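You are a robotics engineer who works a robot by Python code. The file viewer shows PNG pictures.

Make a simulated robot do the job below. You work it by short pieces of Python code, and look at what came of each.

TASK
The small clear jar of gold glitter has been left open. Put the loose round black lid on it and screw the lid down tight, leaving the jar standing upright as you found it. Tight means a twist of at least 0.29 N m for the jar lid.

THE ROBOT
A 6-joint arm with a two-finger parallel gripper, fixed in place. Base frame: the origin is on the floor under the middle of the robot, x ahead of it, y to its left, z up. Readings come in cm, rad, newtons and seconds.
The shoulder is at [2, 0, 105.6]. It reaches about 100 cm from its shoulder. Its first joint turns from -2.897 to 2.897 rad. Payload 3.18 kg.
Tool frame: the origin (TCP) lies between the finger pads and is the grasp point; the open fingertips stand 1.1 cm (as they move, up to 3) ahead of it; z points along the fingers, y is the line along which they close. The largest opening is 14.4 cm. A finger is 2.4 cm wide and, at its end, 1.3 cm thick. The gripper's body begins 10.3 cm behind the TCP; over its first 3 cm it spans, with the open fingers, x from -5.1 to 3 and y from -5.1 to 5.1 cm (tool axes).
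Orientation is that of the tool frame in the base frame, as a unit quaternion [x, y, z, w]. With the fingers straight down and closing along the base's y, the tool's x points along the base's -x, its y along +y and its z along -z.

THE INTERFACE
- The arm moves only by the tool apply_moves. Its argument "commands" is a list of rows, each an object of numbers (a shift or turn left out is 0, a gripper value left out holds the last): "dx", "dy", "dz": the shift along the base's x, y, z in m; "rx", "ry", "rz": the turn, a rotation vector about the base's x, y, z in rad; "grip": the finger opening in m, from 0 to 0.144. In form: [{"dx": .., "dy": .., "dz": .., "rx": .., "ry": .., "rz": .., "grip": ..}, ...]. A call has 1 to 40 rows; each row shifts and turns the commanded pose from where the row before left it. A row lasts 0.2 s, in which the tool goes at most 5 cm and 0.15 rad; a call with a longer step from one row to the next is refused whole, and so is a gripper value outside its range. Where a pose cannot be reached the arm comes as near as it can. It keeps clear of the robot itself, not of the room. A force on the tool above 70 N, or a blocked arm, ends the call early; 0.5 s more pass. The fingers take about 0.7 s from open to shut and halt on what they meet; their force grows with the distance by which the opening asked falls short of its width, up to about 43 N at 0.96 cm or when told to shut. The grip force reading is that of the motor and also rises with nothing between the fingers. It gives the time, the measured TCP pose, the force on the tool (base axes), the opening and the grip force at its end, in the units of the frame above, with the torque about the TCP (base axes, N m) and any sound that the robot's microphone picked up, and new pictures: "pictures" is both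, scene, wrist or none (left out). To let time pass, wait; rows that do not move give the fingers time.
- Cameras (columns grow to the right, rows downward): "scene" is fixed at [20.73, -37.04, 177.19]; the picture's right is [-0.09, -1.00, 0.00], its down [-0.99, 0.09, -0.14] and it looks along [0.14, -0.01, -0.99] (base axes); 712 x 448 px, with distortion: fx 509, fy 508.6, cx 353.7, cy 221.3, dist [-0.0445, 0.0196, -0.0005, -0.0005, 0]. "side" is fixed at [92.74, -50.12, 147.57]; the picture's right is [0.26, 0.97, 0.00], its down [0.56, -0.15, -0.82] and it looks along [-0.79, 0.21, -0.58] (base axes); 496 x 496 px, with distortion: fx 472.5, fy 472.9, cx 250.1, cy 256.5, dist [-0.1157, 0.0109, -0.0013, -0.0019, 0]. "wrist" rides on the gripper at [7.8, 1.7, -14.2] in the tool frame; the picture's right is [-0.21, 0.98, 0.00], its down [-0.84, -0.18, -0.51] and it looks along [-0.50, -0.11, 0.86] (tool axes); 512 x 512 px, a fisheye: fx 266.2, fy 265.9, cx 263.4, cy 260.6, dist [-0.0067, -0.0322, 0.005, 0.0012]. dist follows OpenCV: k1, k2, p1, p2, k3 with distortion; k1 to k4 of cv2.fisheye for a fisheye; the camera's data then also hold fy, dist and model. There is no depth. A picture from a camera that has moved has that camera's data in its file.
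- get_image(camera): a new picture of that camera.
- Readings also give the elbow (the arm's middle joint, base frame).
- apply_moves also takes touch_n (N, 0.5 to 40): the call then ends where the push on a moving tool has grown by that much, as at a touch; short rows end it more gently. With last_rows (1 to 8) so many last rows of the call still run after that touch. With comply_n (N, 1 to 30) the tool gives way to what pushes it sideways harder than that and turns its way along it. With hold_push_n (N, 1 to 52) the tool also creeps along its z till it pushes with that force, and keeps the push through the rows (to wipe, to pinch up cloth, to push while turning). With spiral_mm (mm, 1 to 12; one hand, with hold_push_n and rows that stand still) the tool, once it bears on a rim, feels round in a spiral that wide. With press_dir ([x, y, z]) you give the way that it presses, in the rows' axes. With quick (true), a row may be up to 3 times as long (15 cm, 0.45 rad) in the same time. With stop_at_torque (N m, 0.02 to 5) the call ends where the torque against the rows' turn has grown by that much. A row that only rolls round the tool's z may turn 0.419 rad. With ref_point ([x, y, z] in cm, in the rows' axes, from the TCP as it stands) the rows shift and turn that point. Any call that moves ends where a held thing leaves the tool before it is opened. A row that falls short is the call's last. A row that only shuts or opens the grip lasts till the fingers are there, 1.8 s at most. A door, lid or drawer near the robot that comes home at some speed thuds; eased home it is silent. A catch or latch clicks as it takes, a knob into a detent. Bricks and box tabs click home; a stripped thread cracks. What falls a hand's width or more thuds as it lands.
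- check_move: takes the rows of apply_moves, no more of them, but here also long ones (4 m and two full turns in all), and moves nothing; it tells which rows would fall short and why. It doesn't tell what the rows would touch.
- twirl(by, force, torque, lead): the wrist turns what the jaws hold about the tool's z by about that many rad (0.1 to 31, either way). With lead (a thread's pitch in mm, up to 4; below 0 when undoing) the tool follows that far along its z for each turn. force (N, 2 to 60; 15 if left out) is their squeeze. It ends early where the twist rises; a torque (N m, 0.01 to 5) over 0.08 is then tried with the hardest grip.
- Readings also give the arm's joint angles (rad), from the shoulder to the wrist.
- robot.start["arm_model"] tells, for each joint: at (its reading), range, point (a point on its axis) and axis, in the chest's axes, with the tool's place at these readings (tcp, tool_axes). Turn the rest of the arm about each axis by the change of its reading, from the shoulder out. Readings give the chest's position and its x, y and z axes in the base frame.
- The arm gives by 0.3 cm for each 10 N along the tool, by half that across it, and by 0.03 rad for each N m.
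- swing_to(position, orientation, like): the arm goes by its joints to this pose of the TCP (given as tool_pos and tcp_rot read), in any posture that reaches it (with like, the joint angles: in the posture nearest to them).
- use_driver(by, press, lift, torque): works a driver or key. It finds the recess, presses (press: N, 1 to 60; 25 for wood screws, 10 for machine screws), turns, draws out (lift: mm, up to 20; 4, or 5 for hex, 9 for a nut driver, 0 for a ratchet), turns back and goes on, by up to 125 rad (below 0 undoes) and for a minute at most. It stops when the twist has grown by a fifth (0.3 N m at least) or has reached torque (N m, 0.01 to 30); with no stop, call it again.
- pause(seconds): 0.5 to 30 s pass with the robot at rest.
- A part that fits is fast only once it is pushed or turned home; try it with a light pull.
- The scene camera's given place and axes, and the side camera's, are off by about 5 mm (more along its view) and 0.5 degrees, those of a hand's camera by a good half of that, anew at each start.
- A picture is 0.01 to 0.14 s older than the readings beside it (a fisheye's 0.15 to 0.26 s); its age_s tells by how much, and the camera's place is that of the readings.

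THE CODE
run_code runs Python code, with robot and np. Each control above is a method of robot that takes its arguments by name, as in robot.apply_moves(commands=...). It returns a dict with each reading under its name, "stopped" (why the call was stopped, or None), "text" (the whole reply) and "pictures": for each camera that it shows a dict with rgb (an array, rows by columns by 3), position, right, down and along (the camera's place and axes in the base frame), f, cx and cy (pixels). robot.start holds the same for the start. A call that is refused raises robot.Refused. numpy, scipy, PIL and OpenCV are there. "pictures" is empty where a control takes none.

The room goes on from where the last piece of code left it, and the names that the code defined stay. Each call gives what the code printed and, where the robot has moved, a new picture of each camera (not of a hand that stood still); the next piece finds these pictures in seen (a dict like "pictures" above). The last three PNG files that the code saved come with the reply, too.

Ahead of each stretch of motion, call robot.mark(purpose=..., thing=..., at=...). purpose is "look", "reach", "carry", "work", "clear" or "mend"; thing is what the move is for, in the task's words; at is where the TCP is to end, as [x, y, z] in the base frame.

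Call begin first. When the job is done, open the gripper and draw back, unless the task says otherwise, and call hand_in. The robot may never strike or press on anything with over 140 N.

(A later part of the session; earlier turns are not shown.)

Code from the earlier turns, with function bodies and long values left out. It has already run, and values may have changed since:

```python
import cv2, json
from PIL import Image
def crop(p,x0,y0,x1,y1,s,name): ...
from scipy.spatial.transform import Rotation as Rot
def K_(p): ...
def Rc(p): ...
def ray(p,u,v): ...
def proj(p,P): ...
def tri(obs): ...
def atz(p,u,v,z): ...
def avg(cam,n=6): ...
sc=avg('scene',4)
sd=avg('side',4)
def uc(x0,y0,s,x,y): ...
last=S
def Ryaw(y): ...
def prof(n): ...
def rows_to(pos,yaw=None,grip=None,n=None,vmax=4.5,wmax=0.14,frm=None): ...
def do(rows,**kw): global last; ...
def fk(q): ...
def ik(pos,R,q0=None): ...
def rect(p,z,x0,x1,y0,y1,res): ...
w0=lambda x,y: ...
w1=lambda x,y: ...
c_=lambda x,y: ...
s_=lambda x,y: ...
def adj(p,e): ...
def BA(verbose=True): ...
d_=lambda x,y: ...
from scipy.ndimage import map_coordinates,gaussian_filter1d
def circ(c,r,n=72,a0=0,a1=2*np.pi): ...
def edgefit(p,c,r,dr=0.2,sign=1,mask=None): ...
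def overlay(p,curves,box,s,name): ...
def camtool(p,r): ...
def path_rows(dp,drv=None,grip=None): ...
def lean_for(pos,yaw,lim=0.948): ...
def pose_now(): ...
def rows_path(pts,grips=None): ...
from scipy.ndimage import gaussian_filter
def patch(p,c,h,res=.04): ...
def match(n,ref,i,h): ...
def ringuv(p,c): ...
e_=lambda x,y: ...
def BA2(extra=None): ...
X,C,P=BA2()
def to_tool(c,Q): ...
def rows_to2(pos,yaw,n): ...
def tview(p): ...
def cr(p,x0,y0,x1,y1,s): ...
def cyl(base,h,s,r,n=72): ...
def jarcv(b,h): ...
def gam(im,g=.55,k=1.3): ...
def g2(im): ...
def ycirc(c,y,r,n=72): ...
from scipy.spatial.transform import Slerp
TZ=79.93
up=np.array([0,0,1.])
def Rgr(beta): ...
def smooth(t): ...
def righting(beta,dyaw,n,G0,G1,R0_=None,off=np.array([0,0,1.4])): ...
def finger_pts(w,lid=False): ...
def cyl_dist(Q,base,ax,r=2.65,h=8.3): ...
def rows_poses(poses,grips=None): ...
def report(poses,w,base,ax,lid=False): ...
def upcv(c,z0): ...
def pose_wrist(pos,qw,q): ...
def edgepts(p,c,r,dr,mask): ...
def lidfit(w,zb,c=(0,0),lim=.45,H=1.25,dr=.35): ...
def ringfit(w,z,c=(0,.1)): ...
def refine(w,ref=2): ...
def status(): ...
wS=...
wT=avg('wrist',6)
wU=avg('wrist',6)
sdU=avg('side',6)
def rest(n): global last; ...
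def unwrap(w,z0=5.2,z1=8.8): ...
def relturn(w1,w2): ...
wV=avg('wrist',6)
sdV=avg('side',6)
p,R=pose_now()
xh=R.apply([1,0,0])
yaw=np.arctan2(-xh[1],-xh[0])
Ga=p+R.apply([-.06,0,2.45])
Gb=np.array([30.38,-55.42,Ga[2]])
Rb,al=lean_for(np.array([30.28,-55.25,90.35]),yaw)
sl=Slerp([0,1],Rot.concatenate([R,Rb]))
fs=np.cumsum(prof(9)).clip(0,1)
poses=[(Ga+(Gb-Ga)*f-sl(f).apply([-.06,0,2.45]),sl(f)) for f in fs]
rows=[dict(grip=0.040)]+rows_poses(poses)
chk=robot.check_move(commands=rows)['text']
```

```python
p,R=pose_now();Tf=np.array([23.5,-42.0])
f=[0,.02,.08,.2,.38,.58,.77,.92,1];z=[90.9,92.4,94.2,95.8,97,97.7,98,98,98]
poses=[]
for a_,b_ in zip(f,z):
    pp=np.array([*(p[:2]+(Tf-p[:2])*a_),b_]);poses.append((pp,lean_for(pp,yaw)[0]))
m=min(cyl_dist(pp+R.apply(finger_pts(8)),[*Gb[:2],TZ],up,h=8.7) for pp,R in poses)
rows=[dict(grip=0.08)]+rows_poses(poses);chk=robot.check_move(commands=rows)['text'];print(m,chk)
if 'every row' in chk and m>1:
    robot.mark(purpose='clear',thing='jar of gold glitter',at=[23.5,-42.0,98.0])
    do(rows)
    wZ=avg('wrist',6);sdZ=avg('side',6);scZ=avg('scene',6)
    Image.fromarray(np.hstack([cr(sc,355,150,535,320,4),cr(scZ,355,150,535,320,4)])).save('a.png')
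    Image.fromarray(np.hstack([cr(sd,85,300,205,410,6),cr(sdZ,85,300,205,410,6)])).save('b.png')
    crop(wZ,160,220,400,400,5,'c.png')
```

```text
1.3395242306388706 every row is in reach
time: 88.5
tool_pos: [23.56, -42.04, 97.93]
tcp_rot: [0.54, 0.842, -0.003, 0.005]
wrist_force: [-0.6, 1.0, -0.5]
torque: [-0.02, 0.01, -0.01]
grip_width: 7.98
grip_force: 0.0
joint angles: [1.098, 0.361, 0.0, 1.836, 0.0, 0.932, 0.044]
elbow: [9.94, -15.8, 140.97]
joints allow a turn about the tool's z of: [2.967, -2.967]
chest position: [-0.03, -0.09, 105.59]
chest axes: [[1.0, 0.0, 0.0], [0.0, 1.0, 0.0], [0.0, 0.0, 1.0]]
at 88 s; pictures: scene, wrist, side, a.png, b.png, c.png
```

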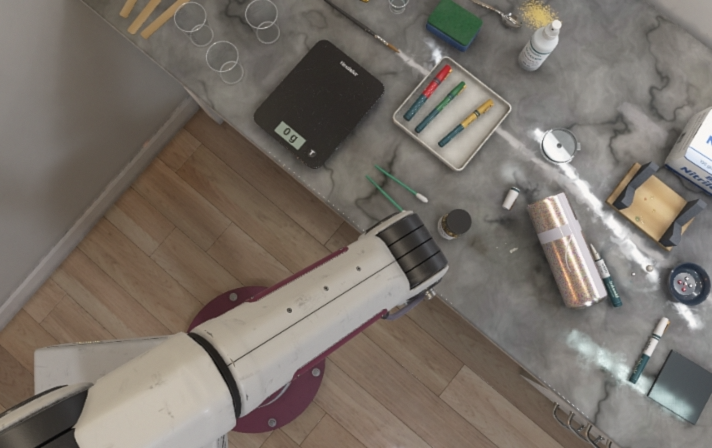

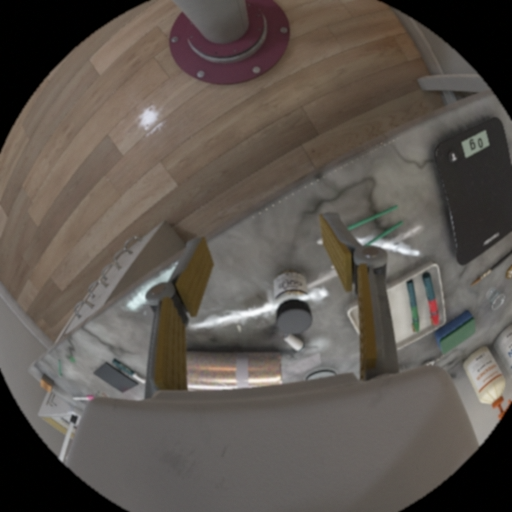

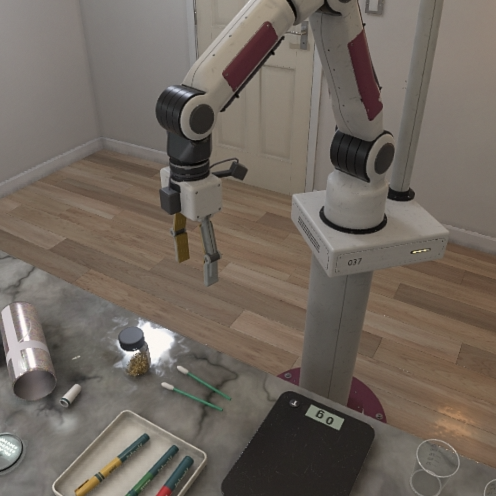

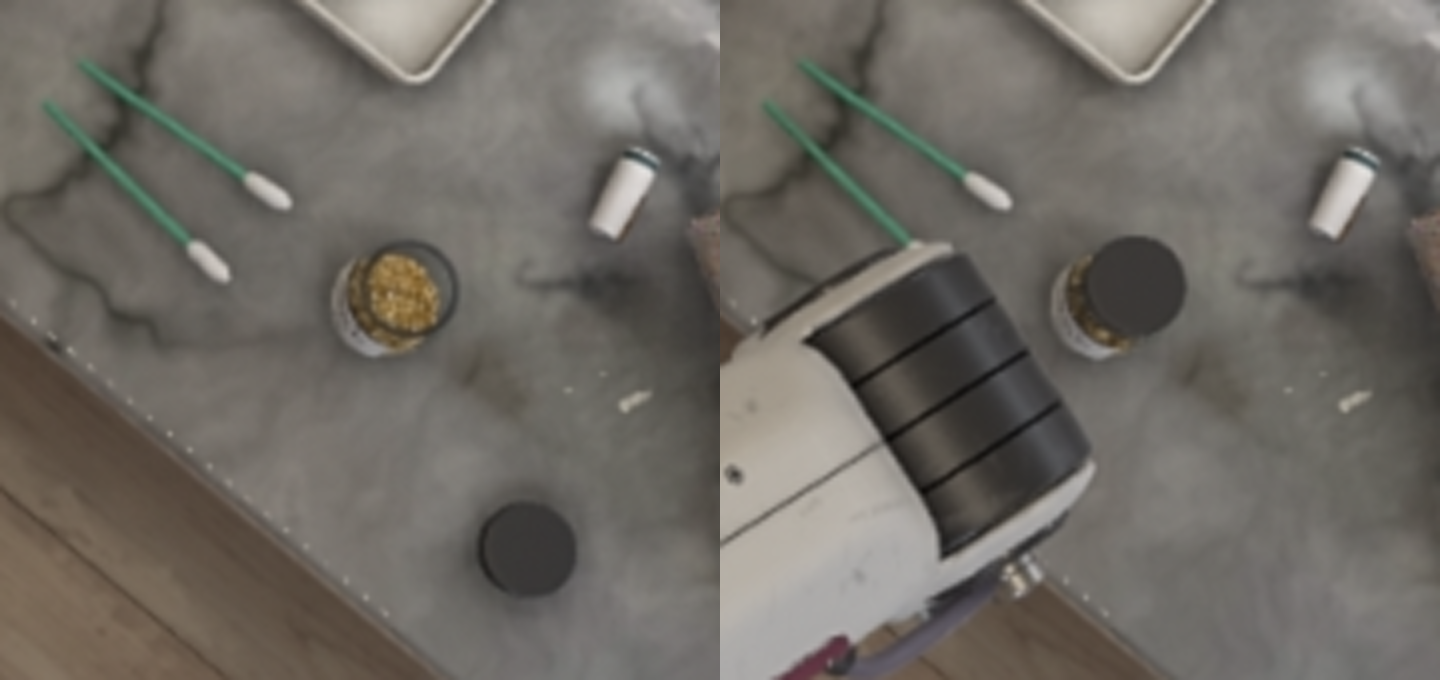

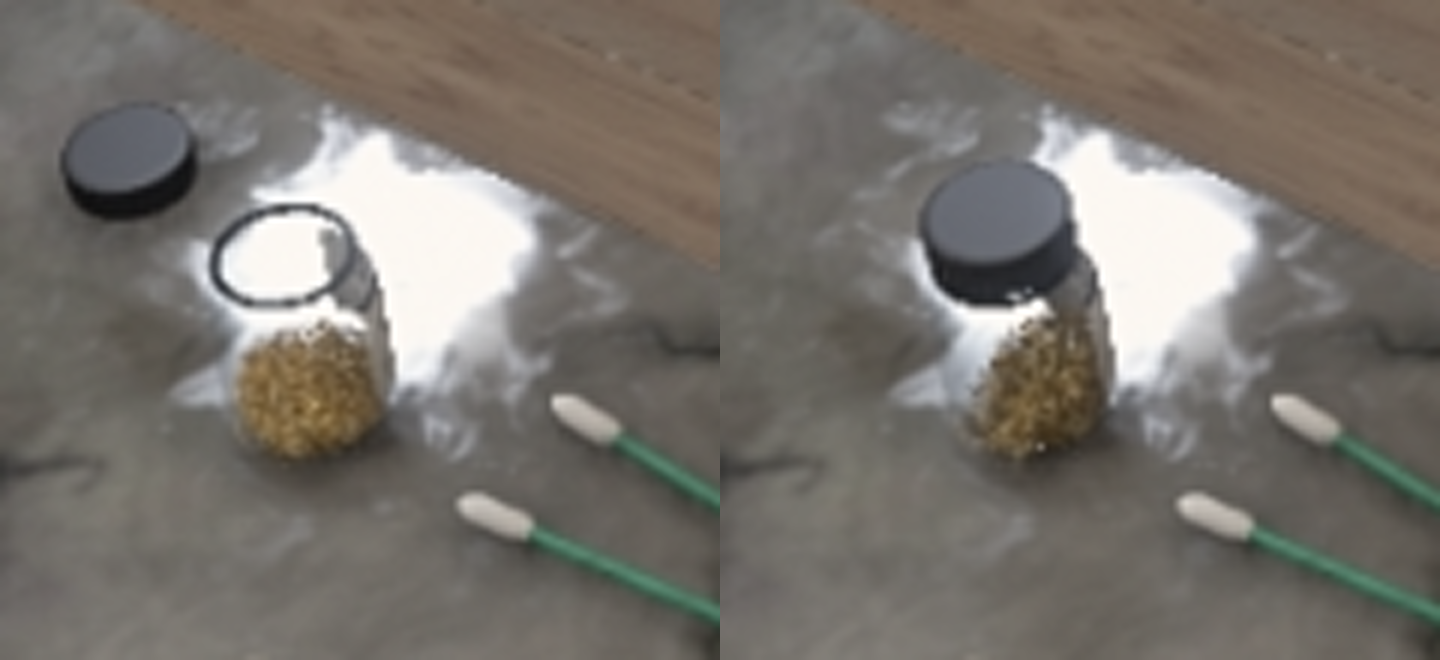

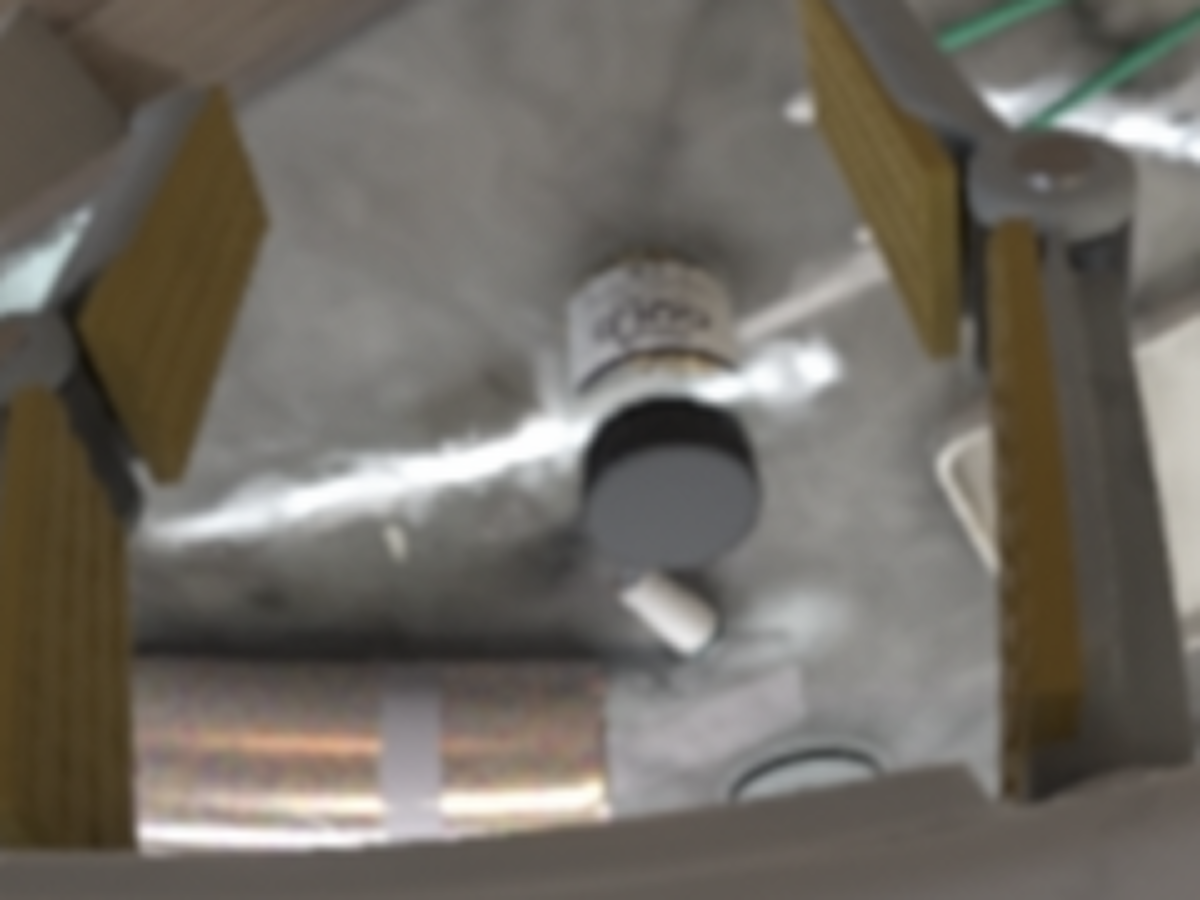

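Request:
hand_in()

```text
Handed in.
```

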